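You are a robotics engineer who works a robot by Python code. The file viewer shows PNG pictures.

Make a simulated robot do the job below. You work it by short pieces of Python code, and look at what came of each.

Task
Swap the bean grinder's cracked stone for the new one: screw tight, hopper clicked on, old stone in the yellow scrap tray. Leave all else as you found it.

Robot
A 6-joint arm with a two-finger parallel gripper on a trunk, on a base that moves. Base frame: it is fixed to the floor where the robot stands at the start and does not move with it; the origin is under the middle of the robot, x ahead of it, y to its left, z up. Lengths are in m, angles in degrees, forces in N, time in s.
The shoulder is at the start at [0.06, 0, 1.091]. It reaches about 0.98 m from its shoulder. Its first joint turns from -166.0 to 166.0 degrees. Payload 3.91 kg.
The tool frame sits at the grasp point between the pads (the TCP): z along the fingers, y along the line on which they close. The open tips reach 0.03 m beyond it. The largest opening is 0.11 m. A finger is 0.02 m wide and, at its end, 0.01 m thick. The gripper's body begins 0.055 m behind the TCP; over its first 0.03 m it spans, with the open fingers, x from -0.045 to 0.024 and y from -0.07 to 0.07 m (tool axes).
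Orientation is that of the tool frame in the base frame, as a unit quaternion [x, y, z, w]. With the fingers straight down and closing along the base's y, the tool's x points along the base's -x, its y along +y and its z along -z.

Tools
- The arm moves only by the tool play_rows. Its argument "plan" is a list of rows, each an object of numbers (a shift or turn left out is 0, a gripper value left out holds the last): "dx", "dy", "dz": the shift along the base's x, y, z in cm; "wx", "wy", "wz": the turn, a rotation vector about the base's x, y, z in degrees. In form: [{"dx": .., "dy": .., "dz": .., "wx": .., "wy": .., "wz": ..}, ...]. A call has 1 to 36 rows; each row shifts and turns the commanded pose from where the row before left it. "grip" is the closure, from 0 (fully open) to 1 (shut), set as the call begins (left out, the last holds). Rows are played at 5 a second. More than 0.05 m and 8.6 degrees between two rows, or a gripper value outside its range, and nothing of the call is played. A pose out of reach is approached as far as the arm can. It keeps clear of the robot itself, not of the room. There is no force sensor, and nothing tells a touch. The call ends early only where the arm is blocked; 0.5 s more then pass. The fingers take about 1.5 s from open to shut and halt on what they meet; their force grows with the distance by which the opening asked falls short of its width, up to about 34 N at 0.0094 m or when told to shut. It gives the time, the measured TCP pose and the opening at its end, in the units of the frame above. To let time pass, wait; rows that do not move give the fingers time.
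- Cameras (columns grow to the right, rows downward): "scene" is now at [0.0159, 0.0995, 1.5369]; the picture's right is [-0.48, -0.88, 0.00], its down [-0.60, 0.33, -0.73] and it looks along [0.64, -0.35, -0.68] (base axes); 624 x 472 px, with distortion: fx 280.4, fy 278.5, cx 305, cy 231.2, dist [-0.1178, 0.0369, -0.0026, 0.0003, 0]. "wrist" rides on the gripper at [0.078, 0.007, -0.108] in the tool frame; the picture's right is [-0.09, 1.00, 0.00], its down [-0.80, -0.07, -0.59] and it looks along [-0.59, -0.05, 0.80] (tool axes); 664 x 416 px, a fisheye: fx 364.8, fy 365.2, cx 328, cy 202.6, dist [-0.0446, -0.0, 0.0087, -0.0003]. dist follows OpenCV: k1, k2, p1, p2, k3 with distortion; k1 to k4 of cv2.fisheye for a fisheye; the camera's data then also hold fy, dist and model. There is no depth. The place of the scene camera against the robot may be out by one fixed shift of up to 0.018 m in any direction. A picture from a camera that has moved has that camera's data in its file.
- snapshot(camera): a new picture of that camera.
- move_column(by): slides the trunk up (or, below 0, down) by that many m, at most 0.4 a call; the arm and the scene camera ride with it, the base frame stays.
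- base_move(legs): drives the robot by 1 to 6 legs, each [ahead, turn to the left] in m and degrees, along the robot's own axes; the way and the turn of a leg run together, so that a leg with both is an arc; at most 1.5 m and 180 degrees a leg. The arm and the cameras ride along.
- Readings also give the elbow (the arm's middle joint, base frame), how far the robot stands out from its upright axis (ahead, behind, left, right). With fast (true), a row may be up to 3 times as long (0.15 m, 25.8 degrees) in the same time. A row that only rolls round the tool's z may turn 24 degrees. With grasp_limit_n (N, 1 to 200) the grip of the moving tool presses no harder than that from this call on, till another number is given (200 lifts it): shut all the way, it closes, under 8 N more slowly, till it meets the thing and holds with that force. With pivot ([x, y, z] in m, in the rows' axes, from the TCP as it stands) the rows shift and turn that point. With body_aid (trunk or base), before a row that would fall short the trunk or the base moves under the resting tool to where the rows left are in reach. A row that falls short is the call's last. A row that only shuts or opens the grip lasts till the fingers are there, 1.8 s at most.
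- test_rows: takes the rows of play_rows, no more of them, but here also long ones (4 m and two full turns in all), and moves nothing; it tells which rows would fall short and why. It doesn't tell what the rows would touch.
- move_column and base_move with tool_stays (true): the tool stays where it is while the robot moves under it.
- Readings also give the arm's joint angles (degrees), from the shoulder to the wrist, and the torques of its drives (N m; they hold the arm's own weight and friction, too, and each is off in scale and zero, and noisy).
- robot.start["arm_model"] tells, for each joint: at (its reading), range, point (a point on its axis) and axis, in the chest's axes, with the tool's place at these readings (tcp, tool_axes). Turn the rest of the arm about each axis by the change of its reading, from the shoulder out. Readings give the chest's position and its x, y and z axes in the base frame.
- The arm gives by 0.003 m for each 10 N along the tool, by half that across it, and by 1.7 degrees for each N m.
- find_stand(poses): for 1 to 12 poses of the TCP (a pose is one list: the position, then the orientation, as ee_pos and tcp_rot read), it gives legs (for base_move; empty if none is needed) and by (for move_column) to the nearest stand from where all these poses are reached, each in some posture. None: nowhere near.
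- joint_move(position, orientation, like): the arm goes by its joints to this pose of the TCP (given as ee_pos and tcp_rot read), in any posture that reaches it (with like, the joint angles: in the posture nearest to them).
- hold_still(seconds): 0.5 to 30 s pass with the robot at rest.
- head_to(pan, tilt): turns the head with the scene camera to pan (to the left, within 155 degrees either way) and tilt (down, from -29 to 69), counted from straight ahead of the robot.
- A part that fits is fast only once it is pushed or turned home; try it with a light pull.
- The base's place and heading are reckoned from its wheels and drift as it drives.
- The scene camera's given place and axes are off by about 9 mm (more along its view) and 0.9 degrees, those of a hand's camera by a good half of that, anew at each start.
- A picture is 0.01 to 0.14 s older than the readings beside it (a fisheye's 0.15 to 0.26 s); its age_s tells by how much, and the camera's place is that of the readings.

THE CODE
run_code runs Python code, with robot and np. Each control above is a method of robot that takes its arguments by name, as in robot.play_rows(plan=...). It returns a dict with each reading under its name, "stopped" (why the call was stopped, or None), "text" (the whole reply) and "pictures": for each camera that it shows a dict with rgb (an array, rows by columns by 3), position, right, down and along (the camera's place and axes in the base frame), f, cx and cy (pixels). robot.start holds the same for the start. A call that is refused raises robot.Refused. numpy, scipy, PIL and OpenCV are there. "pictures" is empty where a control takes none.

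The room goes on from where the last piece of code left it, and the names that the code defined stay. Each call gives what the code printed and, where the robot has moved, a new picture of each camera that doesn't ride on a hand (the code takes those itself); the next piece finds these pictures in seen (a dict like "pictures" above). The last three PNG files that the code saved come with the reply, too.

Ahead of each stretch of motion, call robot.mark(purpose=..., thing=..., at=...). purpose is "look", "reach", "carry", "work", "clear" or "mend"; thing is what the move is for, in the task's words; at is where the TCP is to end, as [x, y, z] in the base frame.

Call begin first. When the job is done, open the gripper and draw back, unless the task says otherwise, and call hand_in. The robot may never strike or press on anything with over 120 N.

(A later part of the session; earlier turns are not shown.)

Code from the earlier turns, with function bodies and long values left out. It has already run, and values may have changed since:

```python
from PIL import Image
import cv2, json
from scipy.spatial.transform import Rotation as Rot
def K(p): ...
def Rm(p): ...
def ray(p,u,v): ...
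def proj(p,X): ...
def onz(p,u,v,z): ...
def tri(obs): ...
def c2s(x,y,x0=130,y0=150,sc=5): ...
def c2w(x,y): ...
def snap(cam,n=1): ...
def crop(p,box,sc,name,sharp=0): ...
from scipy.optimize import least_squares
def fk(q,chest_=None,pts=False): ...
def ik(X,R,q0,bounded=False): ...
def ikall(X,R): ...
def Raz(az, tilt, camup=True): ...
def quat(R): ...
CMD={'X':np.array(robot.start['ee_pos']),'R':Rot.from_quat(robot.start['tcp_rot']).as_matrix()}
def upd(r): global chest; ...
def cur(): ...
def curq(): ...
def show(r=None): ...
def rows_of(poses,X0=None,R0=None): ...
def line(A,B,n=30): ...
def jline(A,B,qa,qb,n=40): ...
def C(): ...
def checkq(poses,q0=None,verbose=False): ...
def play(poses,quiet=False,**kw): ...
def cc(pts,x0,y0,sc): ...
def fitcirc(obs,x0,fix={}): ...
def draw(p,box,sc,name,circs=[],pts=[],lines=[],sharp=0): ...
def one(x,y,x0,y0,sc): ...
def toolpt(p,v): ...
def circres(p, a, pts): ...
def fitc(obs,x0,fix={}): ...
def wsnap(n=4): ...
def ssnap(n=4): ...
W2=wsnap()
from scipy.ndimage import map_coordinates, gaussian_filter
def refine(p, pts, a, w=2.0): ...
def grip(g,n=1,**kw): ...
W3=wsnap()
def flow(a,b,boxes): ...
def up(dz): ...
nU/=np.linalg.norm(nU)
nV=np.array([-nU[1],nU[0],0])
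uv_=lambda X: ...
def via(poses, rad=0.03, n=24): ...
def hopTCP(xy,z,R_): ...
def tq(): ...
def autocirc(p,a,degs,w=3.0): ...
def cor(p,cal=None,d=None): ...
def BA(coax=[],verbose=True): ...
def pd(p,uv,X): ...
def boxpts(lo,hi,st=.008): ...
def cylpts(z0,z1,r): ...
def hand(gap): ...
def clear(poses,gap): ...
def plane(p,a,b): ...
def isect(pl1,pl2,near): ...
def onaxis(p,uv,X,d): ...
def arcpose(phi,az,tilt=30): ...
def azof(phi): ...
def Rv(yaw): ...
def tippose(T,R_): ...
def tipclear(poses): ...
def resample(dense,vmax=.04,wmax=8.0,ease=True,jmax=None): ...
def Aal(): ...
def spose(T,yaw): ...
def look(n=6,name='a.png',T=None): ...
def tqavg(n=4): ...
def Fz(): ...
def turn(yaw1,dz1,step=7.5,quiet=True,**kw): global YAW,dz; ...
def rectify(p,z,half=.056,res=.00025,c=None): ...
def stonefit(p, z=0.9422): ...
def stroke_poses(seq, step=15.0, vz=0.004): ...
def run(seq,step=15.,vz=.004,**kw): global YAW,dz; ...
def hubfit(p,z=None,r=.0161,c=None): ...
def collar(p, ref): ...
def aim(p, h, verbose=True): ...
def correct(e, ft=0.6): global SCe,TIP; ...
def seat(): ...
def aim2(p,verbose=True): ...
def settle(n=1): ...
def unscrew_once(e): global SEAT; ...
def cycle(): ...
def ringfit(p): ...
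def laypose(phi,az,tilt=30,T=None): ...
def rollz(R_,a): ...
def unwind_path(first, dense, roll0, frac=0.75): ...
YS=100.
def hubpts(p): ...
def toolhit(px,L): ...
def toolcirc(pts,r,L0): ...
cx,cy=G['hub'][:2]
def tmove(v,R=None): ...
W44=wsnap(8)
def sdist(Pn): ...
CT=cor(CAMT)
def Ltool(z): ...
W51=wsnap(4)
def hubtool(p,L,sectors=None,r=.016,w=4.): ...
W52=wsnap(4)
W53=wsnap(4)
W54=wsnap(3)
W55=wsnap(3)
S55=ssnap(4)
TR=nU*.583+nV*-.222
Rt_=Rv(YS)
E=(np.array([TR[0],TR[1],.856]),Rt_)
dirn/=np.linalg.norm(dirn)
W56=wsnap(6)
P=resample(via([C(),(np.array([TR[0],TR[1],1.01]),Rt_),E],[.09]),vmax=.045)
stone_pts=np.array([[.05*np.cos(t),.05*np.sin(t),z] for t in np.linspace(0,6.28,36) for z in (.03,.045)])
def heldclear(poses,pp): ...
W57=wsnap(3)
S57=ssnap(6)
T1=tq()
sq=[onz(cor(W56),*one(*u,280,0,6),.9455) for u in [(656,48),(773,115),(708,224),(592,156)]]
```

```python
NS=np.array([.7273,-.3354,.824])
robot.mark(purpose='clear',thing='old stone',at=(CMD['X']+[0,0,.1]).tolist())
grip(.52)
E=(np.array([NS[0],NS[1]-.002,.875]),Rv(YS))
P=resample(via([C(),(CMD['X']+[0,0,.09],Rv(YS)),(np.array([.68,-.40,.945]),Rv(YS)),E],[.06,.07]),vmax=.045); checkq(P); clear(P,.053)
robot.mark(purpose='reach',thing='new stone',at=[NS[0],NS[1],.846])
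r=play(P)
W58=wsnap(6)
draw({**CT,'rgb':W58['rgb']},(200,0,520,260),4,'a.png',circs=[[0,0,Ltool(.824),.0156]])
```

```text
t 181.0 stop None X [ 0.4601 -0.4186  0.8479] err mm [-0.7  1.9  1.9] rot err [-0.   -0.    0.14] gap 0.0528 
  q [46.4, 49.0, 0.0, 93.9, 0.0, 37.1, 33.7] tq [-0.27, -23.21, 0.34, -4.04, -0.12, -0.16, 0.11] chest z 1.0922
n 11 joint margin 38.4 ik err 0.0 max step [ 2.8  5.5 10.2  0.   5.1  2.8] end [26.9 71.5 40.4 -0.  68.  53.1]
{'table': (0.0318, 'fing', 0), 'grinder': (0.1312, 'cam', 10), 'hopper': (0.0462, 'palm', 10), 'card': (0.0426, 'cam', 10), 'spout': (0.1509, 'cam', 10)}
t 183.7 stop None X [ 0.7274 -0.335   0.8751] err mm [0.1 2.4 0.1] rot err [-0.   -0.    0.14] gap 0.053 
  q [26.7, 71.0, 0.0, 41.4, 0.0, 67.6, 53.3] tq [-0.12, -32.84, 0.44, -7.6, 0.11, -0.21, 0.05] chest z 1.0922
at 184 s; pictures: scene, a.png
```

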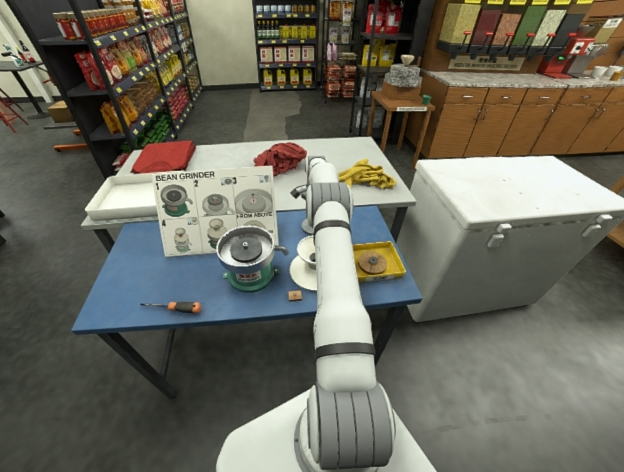

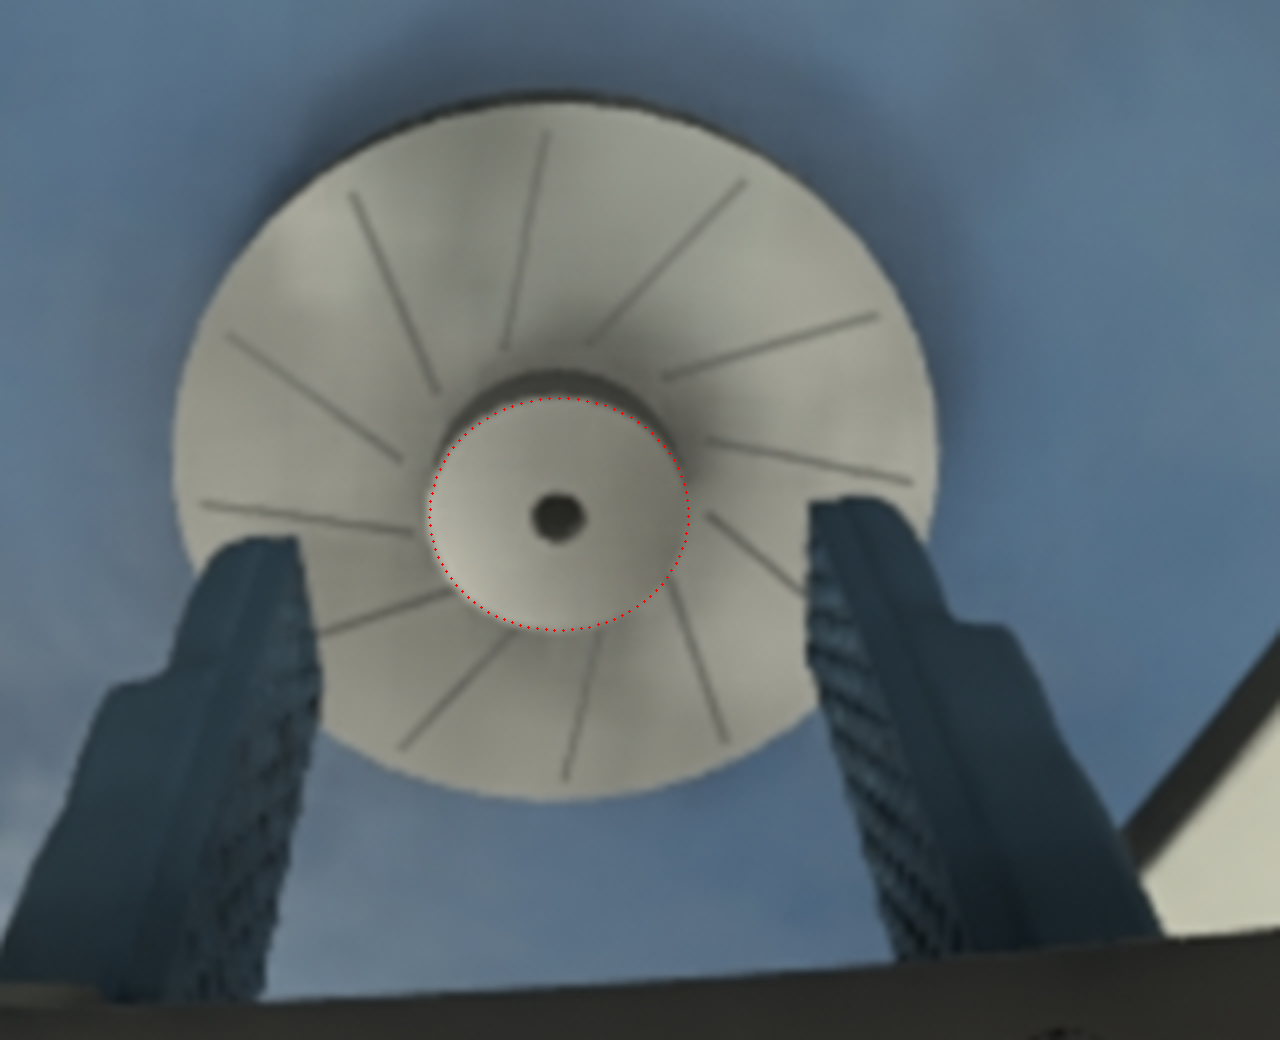

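```python
def polar(p,c,rs=np.arange(.022,.047,.0007),th=np.arange(0,360,1.)):
    Rr,Th=np.meshgrid(rs,np.radians(th),indexing='ij'); Pn=np.c_[c[0]+Rr.ravel()*np.cos(Th.ravel()),c[1]+Rr.ravel()*np.sin(Th.ravel()),np.full(Rr.size,c[2])]
    uv=proj(CT,Pn); g=np.log(p['rgb'].astype(float)[...,:2].mean(2)+1); return map_coordinates(g,[uv[:,1],uv[:,0]],order=1).reshape(Rr.shape)
def stonetool(p,pts): 
    pts=refine_t(p,pts); return toolcirc(pts,.0493,.06)
def refine_t(p,pts,w=1.5):
    c0=np.mean(pts,0); g=p['rgb'].astype(float); out=[]
    for u in np.array(pts):
        n=(u-c0)/np.linalg.norm(u-c0); s=np.arange(-w-1,w+1.01,.1); xy=u+s[:,None]*n
        pr=np.array([map_coordinates(g[...,c],[xy[:,1],xy[:,0]],order=3) for c in range(3)]).T
        d=np.linalg.norm(pr[10:]-pr[:-10],axis=1); out.append(tuple(u+n*s[5:-5][np.argmax(d)]))
    return out
so=stonetool(W51,cc([(171,460),(185,360),(250,240),(400,135),(550,103),(700,135),(850,250),(915,350),(933,450),(340,745),(450,790),(560,802),(680,785),(790,730),(185,555)],200,0,4))
sn=stonetool(W58,cc([(173,460),(188,360),(252,240),(400,135),(550,101),(700,133),(855,240),(920,350),(939,450),(340,742),(450,787),(560,800),(680,784),(790,730),(187,555)],200,0,4))
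print(so,sn)
po=polar(W51,so[0]);pn=polar(W58,sn[0])
from scipy.ndimage import gaussian_filter1d, median_filter
def hp(a): return a-gaussian_filter1d(a,3,axis=1,mode='wrap')
m=np.ones(360,bool); m[85:150]=False; m[210:275]=False
a,b=np.clip(hp(po),-.08,0)*m,np.clip(hp(pn),-.08,0)*m
sc=np.array([(np.roll(a,k,1)*b).sum() for k in range(-45,46)]); print([(k-45,round(sc[k],3)) for k in range(1,90) if sc[k]>sc[k-1] and sc[k]>sc[k+1]])
def rect(p,c):
    g=np.arange(-.052,.052,.00016);Yg,Xg=np.meshgrid(g,-g); uv=proj(CT,np.c_[c[0]+Xg.ravel(),c[1]+Yg.ravel(),np.full(Xg.size,c[2])]).reshape(len(g),len(g),2).astype(np.float32)
    im=cv2.remap(p['rgb'],uv[...,0],uv[...,1],cv2.INTER_CUBIC).astype(float)[...,:2].mean(2); md=np.median(im[(Xg**2+Yg**2<.047**2)&(Xg**2+Yg**2>.025**2)&(Xg>0)]); return np.clip(128+(im/md-1)*600,0,255).astype(np.uint8)
Image.fromarray(np.hstack([rect(W51,so[0]),rect(W58,sn[0])])).save('a.png')
```

```text
(array([-0.0003, -0.0006,  0.0612]), np.float64(0.40677469469460986)) (array([ 0.0001, -0.0001,  0.0606]), np.float64(0.15915523214129623))
[(-29, np.float64(0.604)), (-16, np.float64(2.002)), (-7, np.float64(0.17)), (0, np.float64(0.77)), (14, np.float64(2.124)), (30, np.float64(0.513)), (44, np.float64(1.491))]
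at 184 s; pictures: a.png
```

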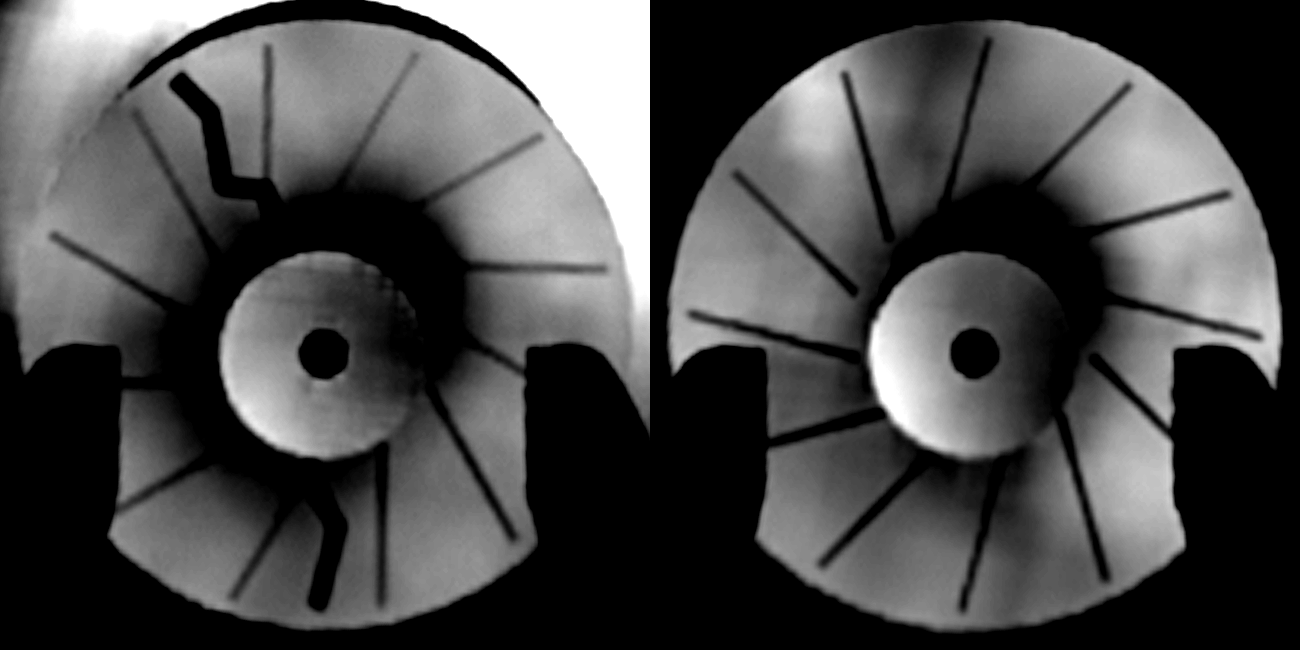

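```python
E=tmove([0,-.0001,.0268])
r=play(resample(line(C(),E),vmax=.009))
grip(1.0)
W59=wsnap(4)
robot.mark(purpose='carry',thing='new stone',at=[cx,cy,.974])
X0=CMD['X'].copy()
E=(np.array([cx,cy-.002,1.0]),Rv(84))
P=resample(via([C(),(X0+[-.01,0,.13],Rv(98)),(np.array([cx+.005,cy-.13,1.025]),Rv(88)),(E[0]+[0,0,.02],E[1]),E],[.06,.07,.02]),vmax=.04); checkq(P); clear(P,.032); heldclear(P,stone_pts)
Image.fromarray(np.hstack([np.array(Image.fromarray(w['rgb']).crop((200,0,480,260)).resize((840,780),Image.LANCZOS)) for w in (W52,W59)])).save('a.png')
```

```text
t 185.1 stop None X [ 0.7258 -0.3351  0.8485] err mm [-1.4  2.3  0.3] rot err [-0.   -0.    0.14] gap 0.053 
  q [26.7, 73.1, 0.0, 41.2, 0.0, 65.7, 53.3] tq [-0.69, -33.1, 0.4, -7.57, 0.01, -0.21, 0.11] chest z 1.0922
t 186.5 stop None X [ 0.7261 -0.335   0.8473] err mm [-1.1  2.4 -0.9] rot err [-0.   -0.    0.14] gap 0.0308 
  q [26.7, 73.0, 0.0, 41.5, 0.0, 65.5, 53.3] tq [-0.35, -33.96, 0.49, -8.4, 0.1, -0.2, 0.06] chest z 1.0922
n 14 joint margin 39.1 ik err 0.0 max step [3.8 6.4 9.5 0.  3.8 5. ] end [ 3.1 33.1 95.6 -0.  51.3 92.9]
{'table': (0.0326, 'fing', 0), 'grinder': (0.024, 'fing', 13), 'hopper': (0.0421, 'palm', 0), 'card': (0.0396, 'cam', 0), 'spout': (0.0602, 'fing', 10)}
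held {'table': (0.0176, 0), 'grinder': (0.009, 13), 'hopper': (0.0269, 0), 'card': (0.0555, 6), 'spout': (0.0369, 13)}
at 187 s; pictures: scene, a.png
```

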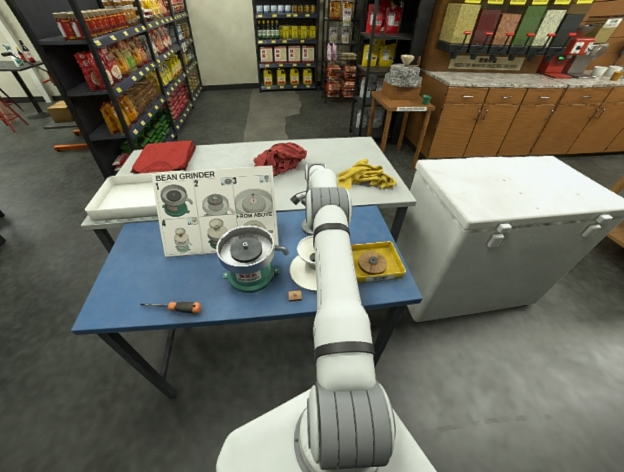

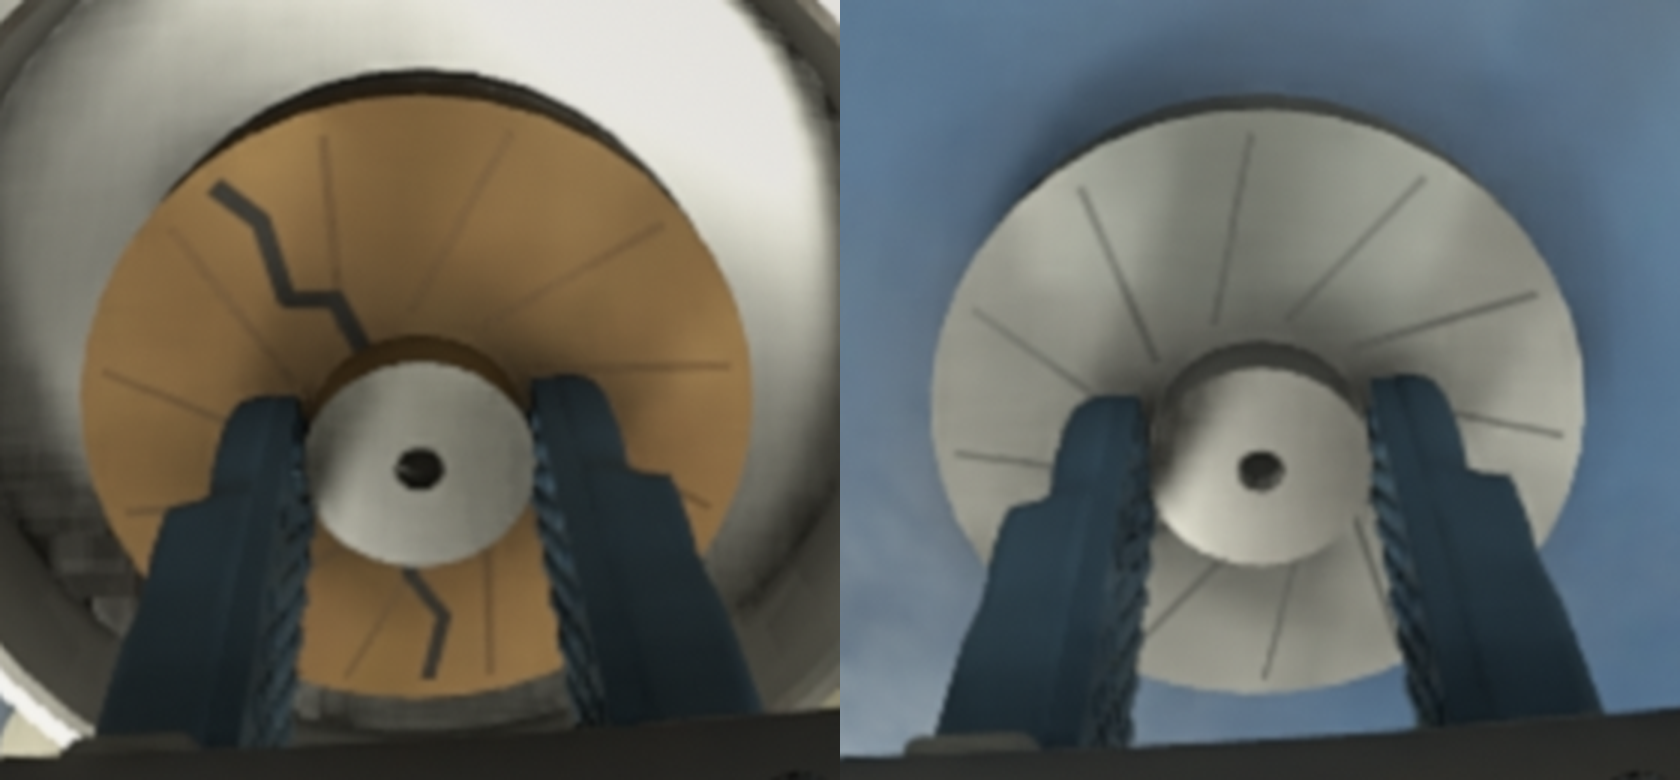

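```python
r=play(P)
W60=wsnap(6); Tfree=tq()
crop(W60,(140,0,560,260),3,'a.png'); crop(W54,(140,0,560,260),3,'b.png')
```

```text
t 189.7 stop None X [ 0.6196 -0.0283  1.0008] err mm [-2.   1.1  0.8] rot err [-0.06  0.41 -0.16] gap 0.0308 
  q [2.9, 32.8, 0.0, 95.8, -0.1, 51.7, 93.3] tq [-0.62, -24.14, 0.35, -8.02, 0.09, -0.11, 0.04] chest z 1.0922
at 190 s; pictures: scene, a.png, b.png
```

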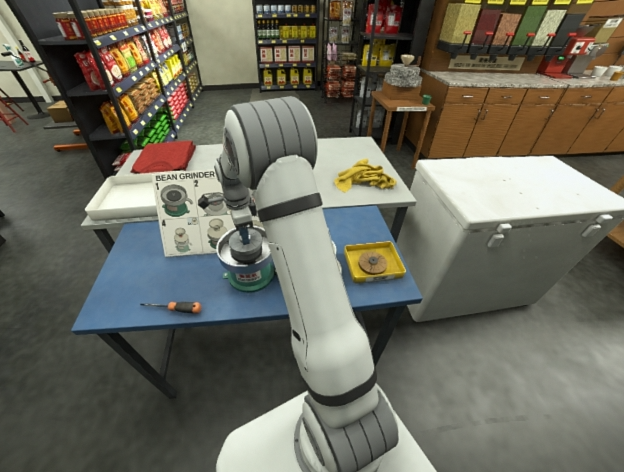

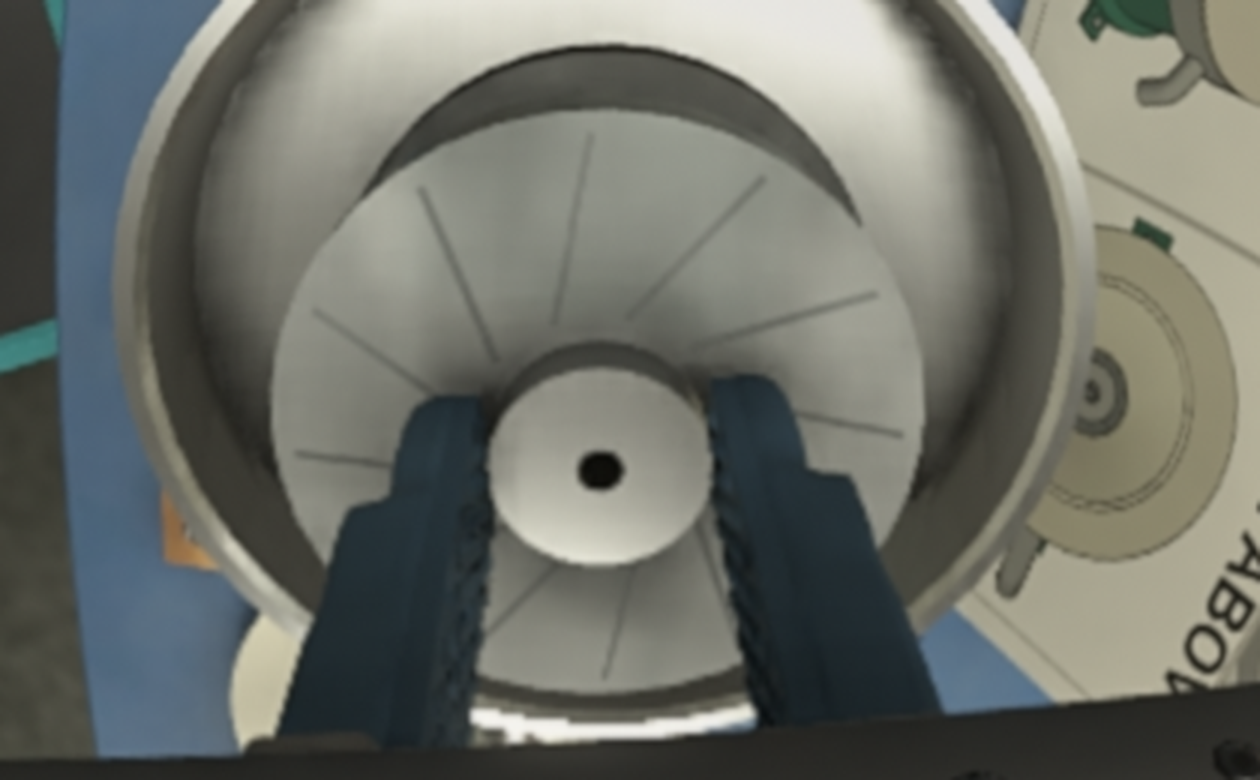

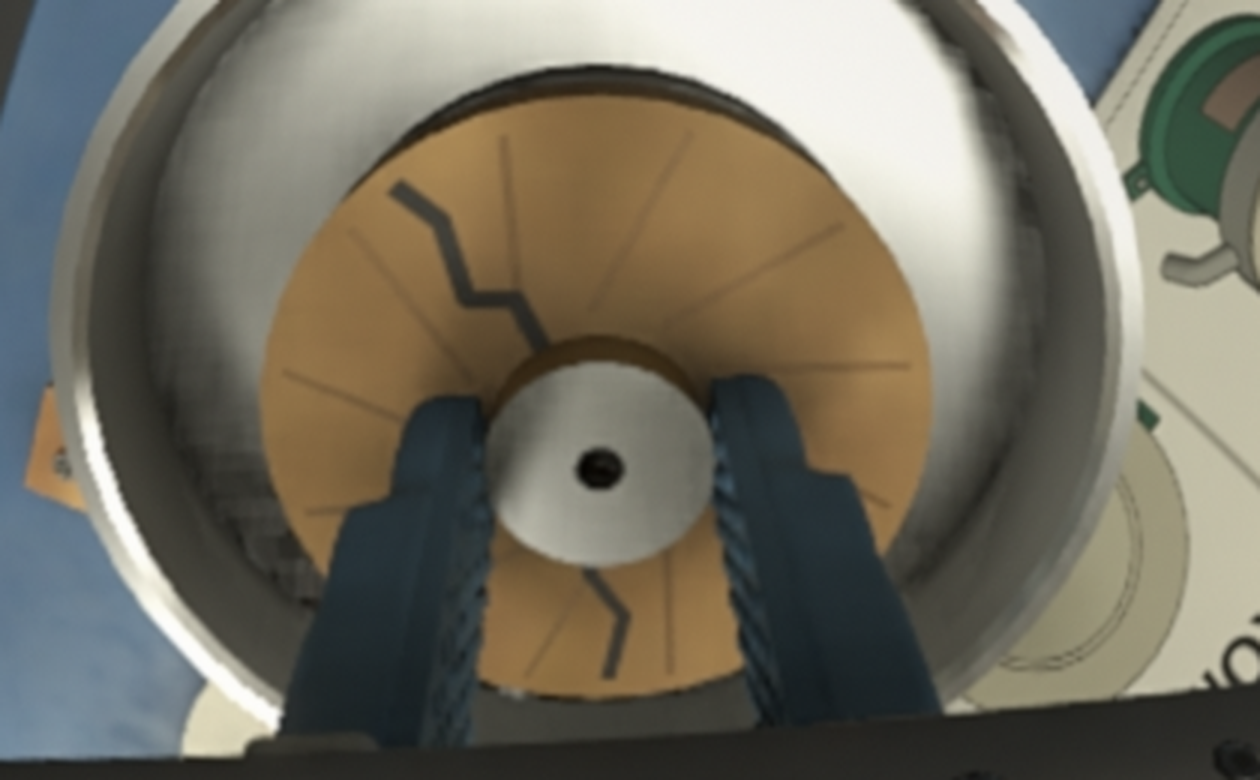

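```python
def edges(p,a,degs,w):
    g=p['rgb'].astype(float); th=np.radians(degs); f=lambda r:proj(CT,np.c_[a[0]+r*np.cos(th),a[1]+r*np.sin(th),np.full(len(th),a[2])])
    uv=f(a[3]); th2=th; t=proj(CT,np.c_[a[0]+a[3]*np.cos(th+.01),a[1]+a[3]*np.sin(th+.01),np.full(len(th),a[2])])-uv; t/=np.linalg.norm(t,axis=1)[:,None]; pts=[]
    for u,tt in zip(uv,t):
        if u[1]<4: continue
        n=np.array([-tt[1],tt[0]]); s=np.arange(-w-.5,w+.51,.1); pr=0
        for o in (-1,0,1):
            xy=u+s[:,None]*n+o*tt; pr=pr+np.array([map_coordinates(g[...,c],[xy[:,1],xy[:,0]],order=3,mode='nearest') for c in range(3)]).T
        d=np.linalg.norm(pr[10:]-pr[:-10],axis=1); pts.append(u+n*s[5:-5][np.argmax(d)])
    return pts
def fitmulti(p,x0,parts,ws=(4,2.5,2)):
    # parts: (dz, r, degs); one axis for all
    x=np.array(x0,float)
    for w in ws:
        E_=[edges(p,[x[0],x[1],x[2]+d,r],dg,w) for d,r,dg in parts]
        s=least_squares(lambda v:np.concatenate([circres(CT,[v[0],v[1],v[2]+d,r],e) for (d,r,dg),e in zip(parts,E_)]),x,x_scale=.002,loss='soft_l1',f_scale=.3); x=s.x
    return x,round(float(np.sqrt(np.mean(s.fun**2))),2),E_
RIMD=np.r_[np.arange(45,146,4),np.arange(215,316,4)]; LOWD=np.arange(-36,37,4); STD=np.r_[np.arange(-95,96,6),np.arange(164,197,4)]
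for n,p,z in [('52',W52,.027),('54',W54,.039),('60',W60,.056)]:
    x,rms,E_=fitmulti(p,[0,0.001*(n=='60'),z],[(0,.0878,RIMD)],(5,3,2))
    st,rms2,_=fitmulti(p,[0,0,.030 if n!='60' else .0337],[(0,.0493,STD)],(3,2))
    lo=edges(p,[x[0],x[1],x[2]+.027,.0493],LOWD,5); l=least_squares(lambda v:circres(CT,[v[0],v[1],x[2]+.027,.0493],lo),x[:2],x_scale=.002,loss='soft_l1',f_scale=.3)
    print(n,'rim',x*1000,rms,'stone',st*1000,rms2,'lower',l.x*1000,round(float(np.sqrt(np.mean(l.fun**2))),2))
draw({**CT,'rgb':W60['rgb']},(140,0,560,260),3,'a.png',circs=[[*x,.0878],[*st,.0493],[*l.x,x[2]+.027,.0493]])
```

```text
52 rim [ 1.334   0.5541 28.6234] 0.82 stone [ 2.2226 -0.345  30.3688] 0.29 lower [2.0762 0.5551] 0.65
54 rim [ 1.0193  0.2742 37.6906] 0.58 stone [ 2.2416 -0.3775 30.3193] 0.28 lower [1.61   0.1409] 0.13
60 rim [ 1.5527  2.2213 60.8831] 0.8 stone [-0.3795 -0.3317 34.2828] 0.24 lower [2.1255 2.1419] 0.11
at 190 s; pictures: a.png
```

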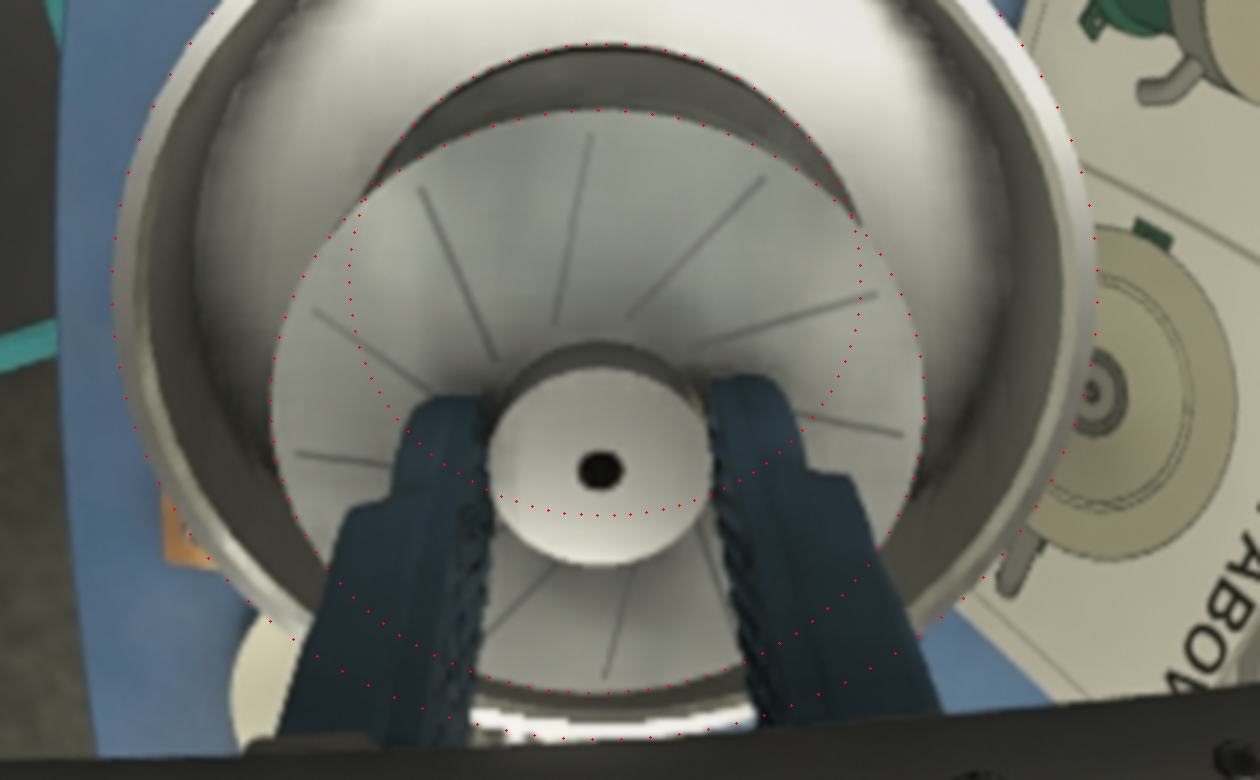

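```python
def spin_err(p,zr,zs,verbose=True):
    x,rms,_=fitmulti(p,[0.001,0.001,zr],[(0,.0878,RIMD)],(6,3,2))
    st,rms2,_=fitmulti(p,[0,0,zs],[(0,.0493,STD)],(4,2))
    lo=edges(p,[x[0],x[1],x[2]+.027,.0493],LOWD,4); l=least_squares(lambda v:circres(CT,[v[0],v[1],x[2]+.027,.0493],lo),x[:2],x_scale=.002,loss='soft_l1',f_scale=.3)
    if verbose: print('rim',np.round(x*1000,2),rms,'stone',np.round(st*1000,2),rms2,'lower',np.round(l.x*1000,2),'diff',np.round((x-st)*1000,2),np.round((l.x-st[:2])*1000,2))
    return x,st,l.x
STD0=STD; STD=np.r_[np.arange(-85,86,6),np.arange(160,201,4)]
spin_err(W51,.059,.0612); spin_err(W53,.03,.0303)
STD=STD0
W61=wsnap(4); print(W61['age_s']); spin_err(W61,.058,.0343)
```

```text
rim [-1.22 -0.49 60.39] 0.78 stone [-0.27 -0.63 61.21] 0.65 lower [-0.78 -0.58] diff [-0.95  0.14 -0.82] [-0.51  0.05]
rim [ 1.4   0.55 31.26] 0.73 stone [ 2.3  -0.37 30.21] 0.36 lower [2.03 0.53] diff [-0.9   0.92  1.05] [-0.27  0.89]
0.21
rim [ 1.65  2.21 61.05] 0.65 stone [-0.39 -0.33 34.29] 0.25 lower [2.11 2.13] diff [ 2.04  2.54 26.76] [2.5  2.45]
at 190 s; pictures: none, as the robot has not moved
```

```python
def wait(t=.5): r=robot.hold_still(seconds=t); upd(r)
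wait(); show()
W61=wsnap(4); x,st,lo=spin_err(W61,.057,.0343)
```

```text
t 190.2 stop None X [ 0.6199 -0.0284  1.0007] err mm [-1.7  1.   0.7] rot err [-0.14  0.33 -0.08] gap 0.0308 
  q [2.9, 32.8, 0.0, 95.7, -0.1, 51.8, 93.3] tq [-0.31, -24.91, 0.34, -7.78, -0.01, -0.11, 0.08] chest z 1.0922
rim [ 1.5   1.77 57.82] 0.49 stone [-0.39 -0.37 34.23] 0.26 lower [1.88 1.69] diff [ 1.89  2.14 23.58] [2.26 2.06]
at 190 s; pictures: scene
```

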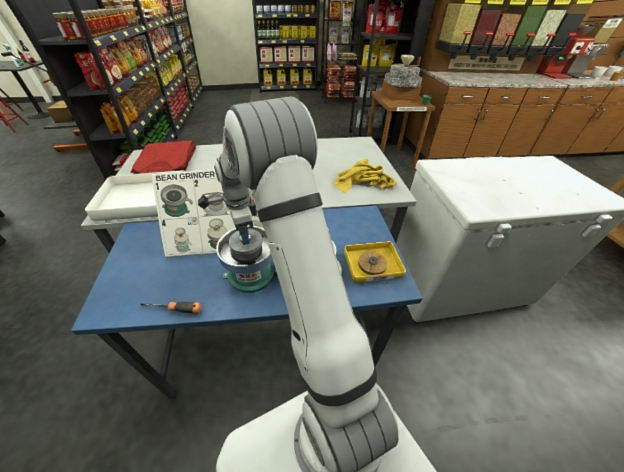

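```python
REFD=np.array([-.0005,.00015])
def serr(verbose=True):
    w=wsnap(3); x,st,lo=spin_err(w,Ltool(.9451)+.001,.0343,verbose); return w,lo-st[:2]-REFD,x[2]-st[2]+.0012
robot.mark(purpose='work',thing='new stone',at=[cx,cy,.976])
E=tmove([.0027,.0019,.004]); r=play(resample(line(C(),E),vmax=.003,ease=False)+[E]); Tfree=(Tfree+tq())/2
w,e,h=serr(); print(e*1000,h*1000)
def Fs(): t=tq()-Tfree; return round(float((t[1]/.56+t[2]/.36)/2),1)
if np.linalg.norm(e)<.0015:
    E=tmove([e[0],e[1],.004]); r=play(resample(line(C(),E),vmax=.002,ease=False)+[E]); print('F',Fs())
    W62,e,h=serr(); print(e*1000,h*1000)
```

```text
t 191.0 stop None X [ 0.6233 -0.0262  0.9961] err mm [-0.5  0.8  0.1] rot err [-0.06  0.41 -0.16] gap 0.0308 
  q [2.6, 33.5, 0.0, 95.1, -0.1, 51.7, 93.6] tq [-0.49, -25.09, 0.37, -7.78, 0.05, -0.17, 0.06] chest z 1.0922
rim [-0.88  0.2  55.07] 0.63 stone [-0.38 -0.32 34.3 ] 0.38 lower [-0.4   0.14] diff [-0.5   0.52 20.77] [-0.02  0.46]
[0.4829 0.3142] 21.972067959776513
t 191.9 stop None X [ 0.6237 -0.0245  0.9948] err mm [-0.5  2.   2.8] rot err [ 0.02  0.32 -0.16] gap 0.0308 
  q [2.5, 33.9, 0.0, 95.2, -0.1, 51.3, 93.6] tq [-0.16, -24.77, 0.33, -7.64, -0.04, -0.27, 0.07] chest z 1.0922
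F 0.2
rim [ 0.77  0.15 51.72] 1.33 stone [-0.32 -0.27 34.13] 0.56 lower [-1.31  0.07] diff [ 1.09  0.43 17.59] [-0.99  0.34]
[-0.4911  0.1935] 18.78832040285153
at 192 s; pictures: scene
```

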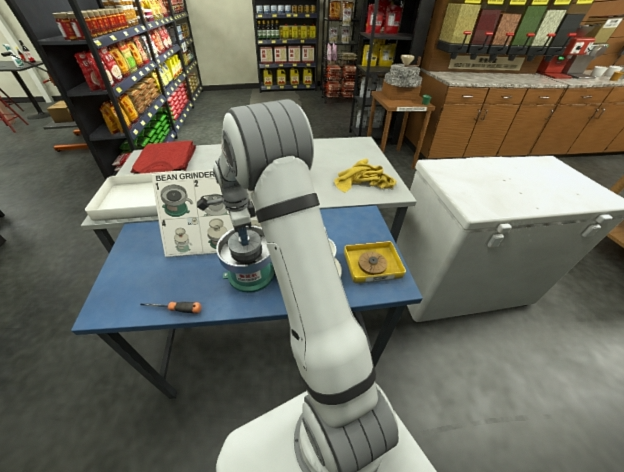

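```python
for i in range(4):
    E=tmove([-.0002*(i==0),.0001*(i==0),.002]); r=play([E,E],quiet=True); print('cmd z',round(CMD['X'][2],4),'F',Fs(),np.round((cur()[0]-CMD['X'])*1000,1))
    if Fs()>3: break
W63,e,h=serr(); print(e*1000,h*1000)
crop(W63,(140,0,560,260),3,'a.png')
```

```text
cmd z 0.99 F 3.4 [-0.8  2.1  4.4]
rim [ 1.05  0.68 50.33] 1.39 stone [-0.36 -0.31 34.18] 0.5 lower [-1.03  0.11] diff [ 1.41  0.99 16.15] [-0.68  0.42]
[-0.1786  0.2665] 17.350423294148147
at 192 s; pictures: scene, a.png
```

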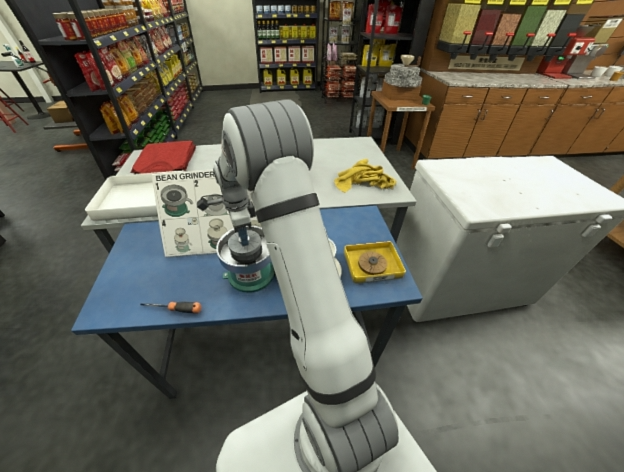

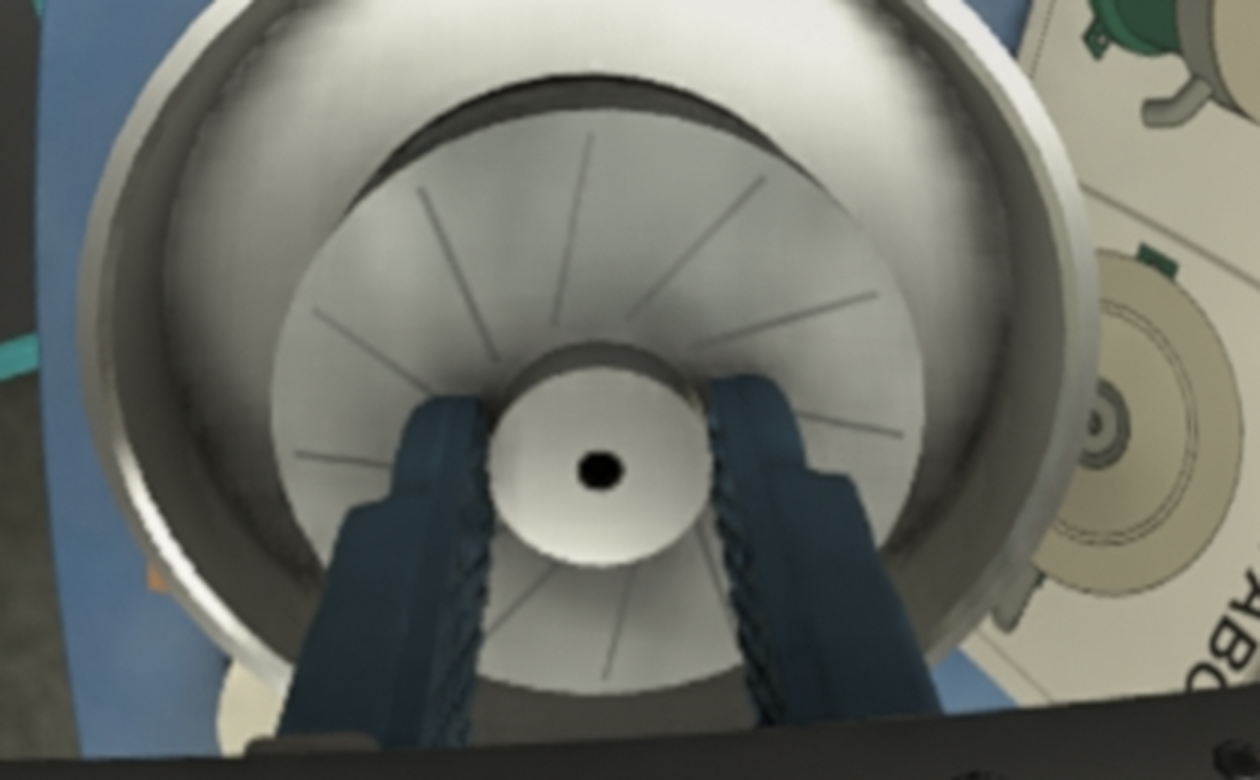

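```python
PVS=np.array([-.00035,-.0003,0.])
def yawto(y0,y1,step=5,dzt=0):
    c=CMD['X']+CMD['R']@PVS; n=int(np.ceil(abs(y1-y0)/step)); P=[]
    for u in np.arange(1,n+1)/n:
        R_=Rv(y0+(y1-y0)*u); P.append((c-R_@PVS+[0,0,dzt*u],R_))
    r=play(P+[P[-1]],quiet=True); print('yaw',y1,'F',Fs(),'j7 tq',round((tq()-Tfree)[5],2),np.round((cur()[0]-CMD['X'])*1000,1))
yawto(84,114,5,-.001)
W64,e,h=serr(); print(e*1000,h*1000)
```

```text
yaw 114 F 4.4 j7 tq -0.09 [-1.6  0.3  6.5]
rim [-2.1  -0.13 51.59] 0.61 stone [-0.33 -0.31 33.08] 0.86 lower [-1.41 -0.37] diff [-1.77  0.17 18.51] [-1.08 -0.07]
[-0.5807 -0.2185] 19.711845449169463
at 194 s; pictures: scene
```

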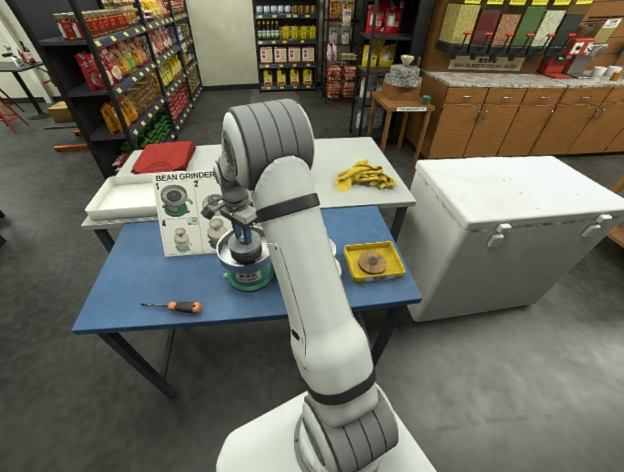

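```python
show()
E=tmove([-.0005,-.0002,0]); r=play([E],quiet=True)
yawto(114,144,4)
show()
W65,e,h=serr(); print(e*1000,h*1000)
crop(W65,(140,0,560,260),3,'a.png')
```

```text
t 194.0 stop None X [ 0.6224 -0.0263  0.9955] err mm [-1.6  0.3  6.5] rot err [-0.19  0.12 -0.74] gap 0.0308 
  q [2.5, 33.6, 0.0, 95.5, -0.2, 51.1, 64.2] tq [-0.89, -19.93, 0.3, -7.75, 0.01, -1.74, -0.04] chest z 1.092
yaw 144 F 8.5 j7 tq 0.01 [0.1 2.1 5.5]
t 196.1 stop None X [ 0.6239 -0.025   0.9945] err mm [0.1 2.1 5.5] rot err [-0.14 -0.07 -0.36] gap 0.0308 
  q [2.6, 33.7, 0.0, 95.3, -0.1, 51.0, 33.7] tq [-0.63, -19.29, 0.39, -5.22, 0.26, -0.05, 0.06] chest z 1.0912
rim [-3.5   0.22 50.9 ] 1.59 stone [-0.82 -0.6  38.96] 1.64 lower [-3.98 -0.08] diff [-2.68  0.81 11.94] [-3.16  0.52]
[-2.6603  0.3655] 13.13776945673499
at 196 s; pictures: scene, a.png
```

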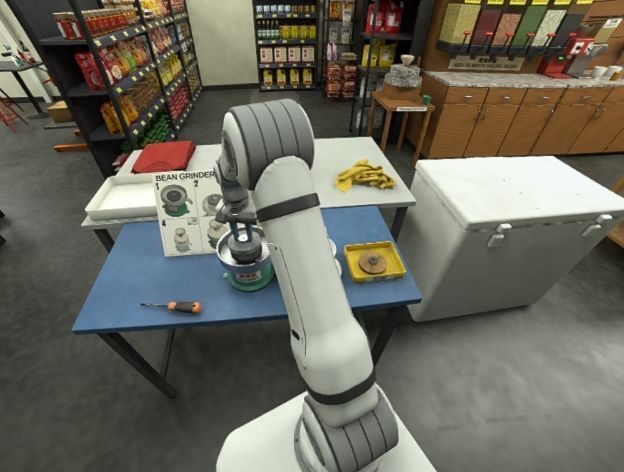

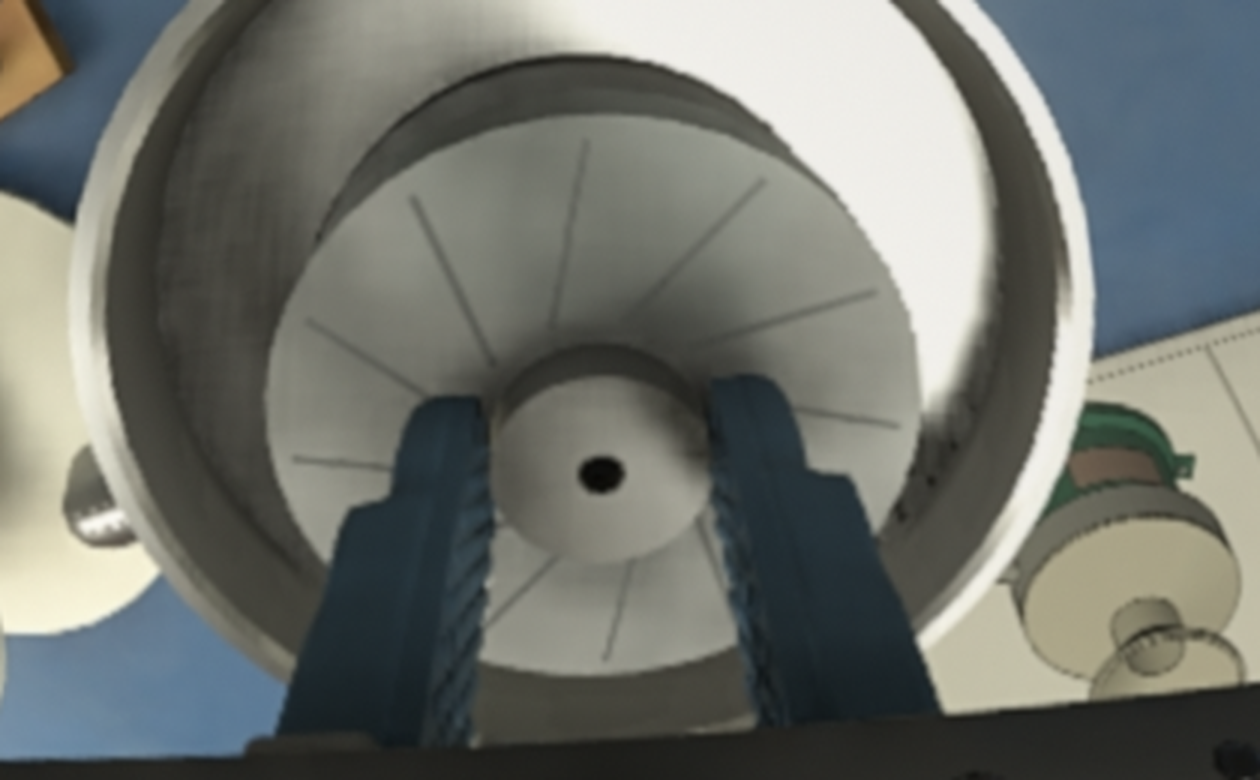

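```python
def circ3(c,Rr,r,degs):
    th=np.radians(degs); return c+(np.c_[r*np.cos(th),r*np.sin(th),0*th])@Rr.T
def edges3(p,c,Rr,r,degs,w):
    g=p['rgb'].astype(float); uv=proj(CT,circ3(c,Rr,r,degs)); t=proj(CT,circ3(c,Rr,r,degs+.5))-uv; t/=np.linalg.norm(t,axis=1)[:,None]; out=[]
    for u,tt in zip(uv,t):
        n=np.array([-tt[1],tt[0]]); s=np.arange(-w-.5,w+.51,.1); pr=0
        for o in (-1,0,1):
            xy=u+s[:,None]*n+o*tt; pr=pr+np.array([map_coordinates(g[...,k],[xy[:,1],xy[:,0]],order=3,mode='nearest') for k in range(3)]).T
        d=np.linalg.norm(pr[10:]-pr[:-10],axis=1); out.append((u+n*s[5:-5][np.argmax(d)],n))
    return np.array([o[0] for o in out]),np.array([o[1] for o in out])
def stonepose(p,x0,ws=(4,2.5,1.5,1.5)):
    x=np.array(x0,float); parts=[(0,.0493,np.r_[np.arange(-100,101,6),np.arange(166,197,4)].astype(float)),(-.01,.0157,np.r_[np.arange(-50,51,10),np.arange(130,231,10)].astype(float))]
    def geo(v,d): Rr=Rot.from_rotvec([v[3],v[4],0]).as_matrix(); return v[:3]+Rr[:,2]*d,Rr
    for w in ws:
        E_=[edges3(p,*geo(x,d),r,dg,w) for d,r,dg in parts]
        f=lambda v:np.concatenate([((proj(CT,circ3(*geo(v,d),r,dg))-e)*n).sum(1) for (d,r,dg),(e,n) in zip(parts,E_)])
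        s=least_squares(f,x,x_scale=[.002]*3+[.03]*2,loss='soft_l1',f_scale=.3); x=s.x
    return x,round(float(np.sqrt(np.mean(s.fun**2))),2)
for n,p,t in [('59',W59,0),('63',W63,0),('64',W64,-.02),('64',W64,.02),('65',W65,.08)]:
    x,rms=stonepose(p,[0,0,.0343,0,t]); print(n,np.round(x[:3]*1000,2),np.round(np.degrees(x[3:]),2),rms)
crop(W64,(140,0,560,260),3,'a.png'); S65=ssnap(6); crop(S65,(212,210,292,285),14,'c.png',.5)
```

```text
59 [-0.39 -0.32 34.55] [ 0.18 -0.27] 0.29
63 [-0.41 -0.33 34.57] [ 0.23 -0.62] 0.39
64 [-0.54 -0.38 34.61] [ 0.18 -2.17] 0.34
64 [-0.54 -0.39 34.62] [ 0.17 -2.19] 0.34
65 [-0.02 -0.53 34.45] [1.7  4.74] 0.34
at 196 s; pictures: a.png, c.png
```

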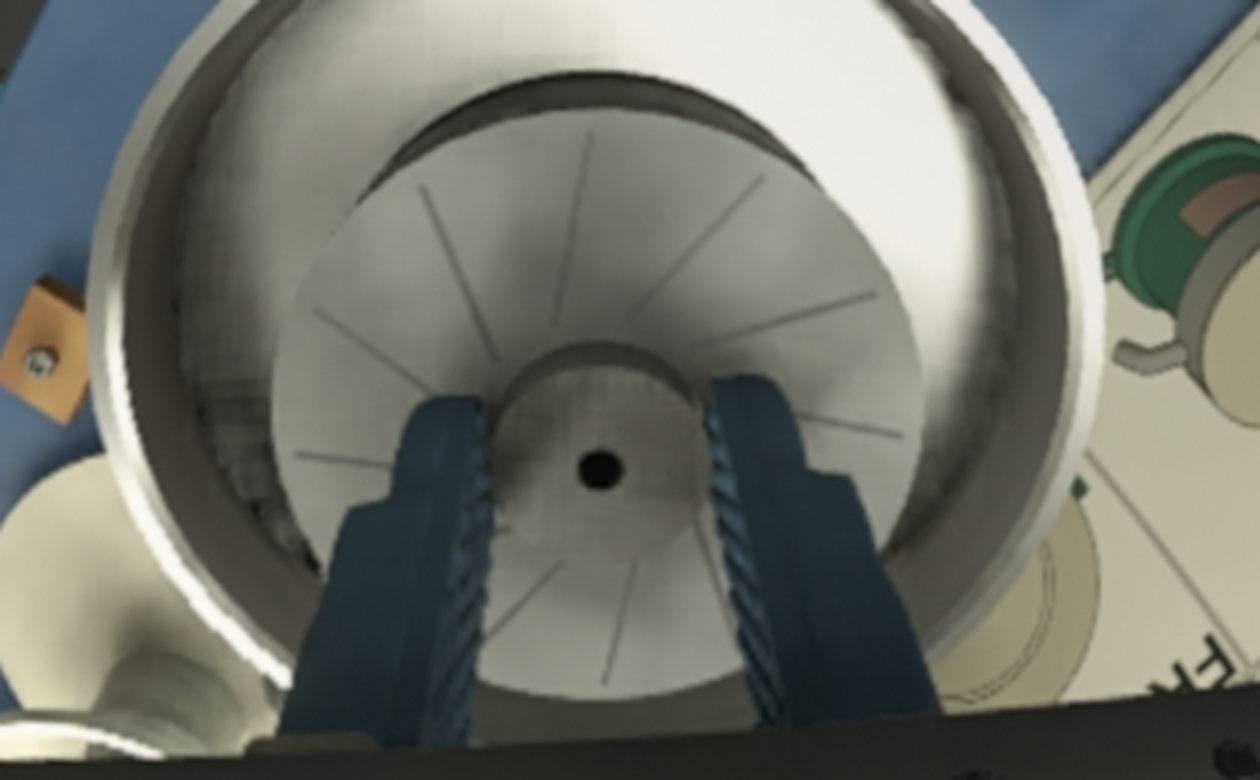

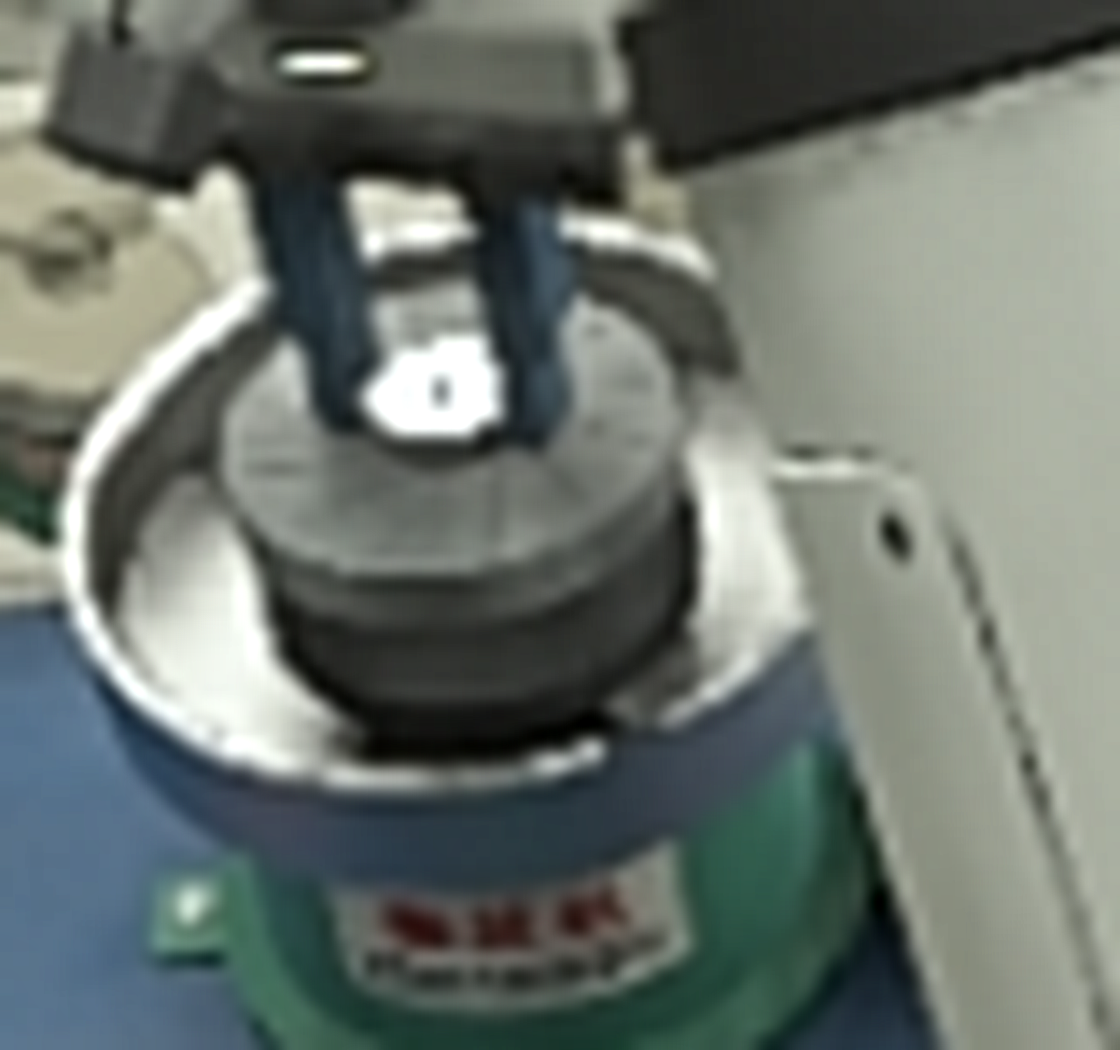

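```python
def hole(p,c,g=.5,gain=1.4):
    a=np.array(Image.fromarray(p['rgb']).crop((c[0]-11,c[1]-11,c[0]+12,c[1]+12)).resize((345,345),Image.BICUBIC)).astype(float)
    m=a[120:225,120:225]; lo,hi=m.min(),np.percentile(m,85)*1.5+5; return np.clip((a-lo)/(hi-lo)*255,0,255).astype(np.uint8)
r1=[hole(W55,(339,156)),hole(W56,(339,156)),hole(W57,(339,156)),hole(W44,(338,118))]
r2=[hole(W58,(339,129)),hole(W59,(340,156)),hole(W61,(340,156)),hole(W64,(340,156))]
Image.fromarray(np.vstack([np.hstack(r1),np.hstack(r2)])).save('a.png')
crop(W3,(490,60,664,200),7,'b.png'); crop(W2,(400,0,520,100),10,'c.png')
```

```text
at 196 s; pictures: a.png, b.png, c.png
```

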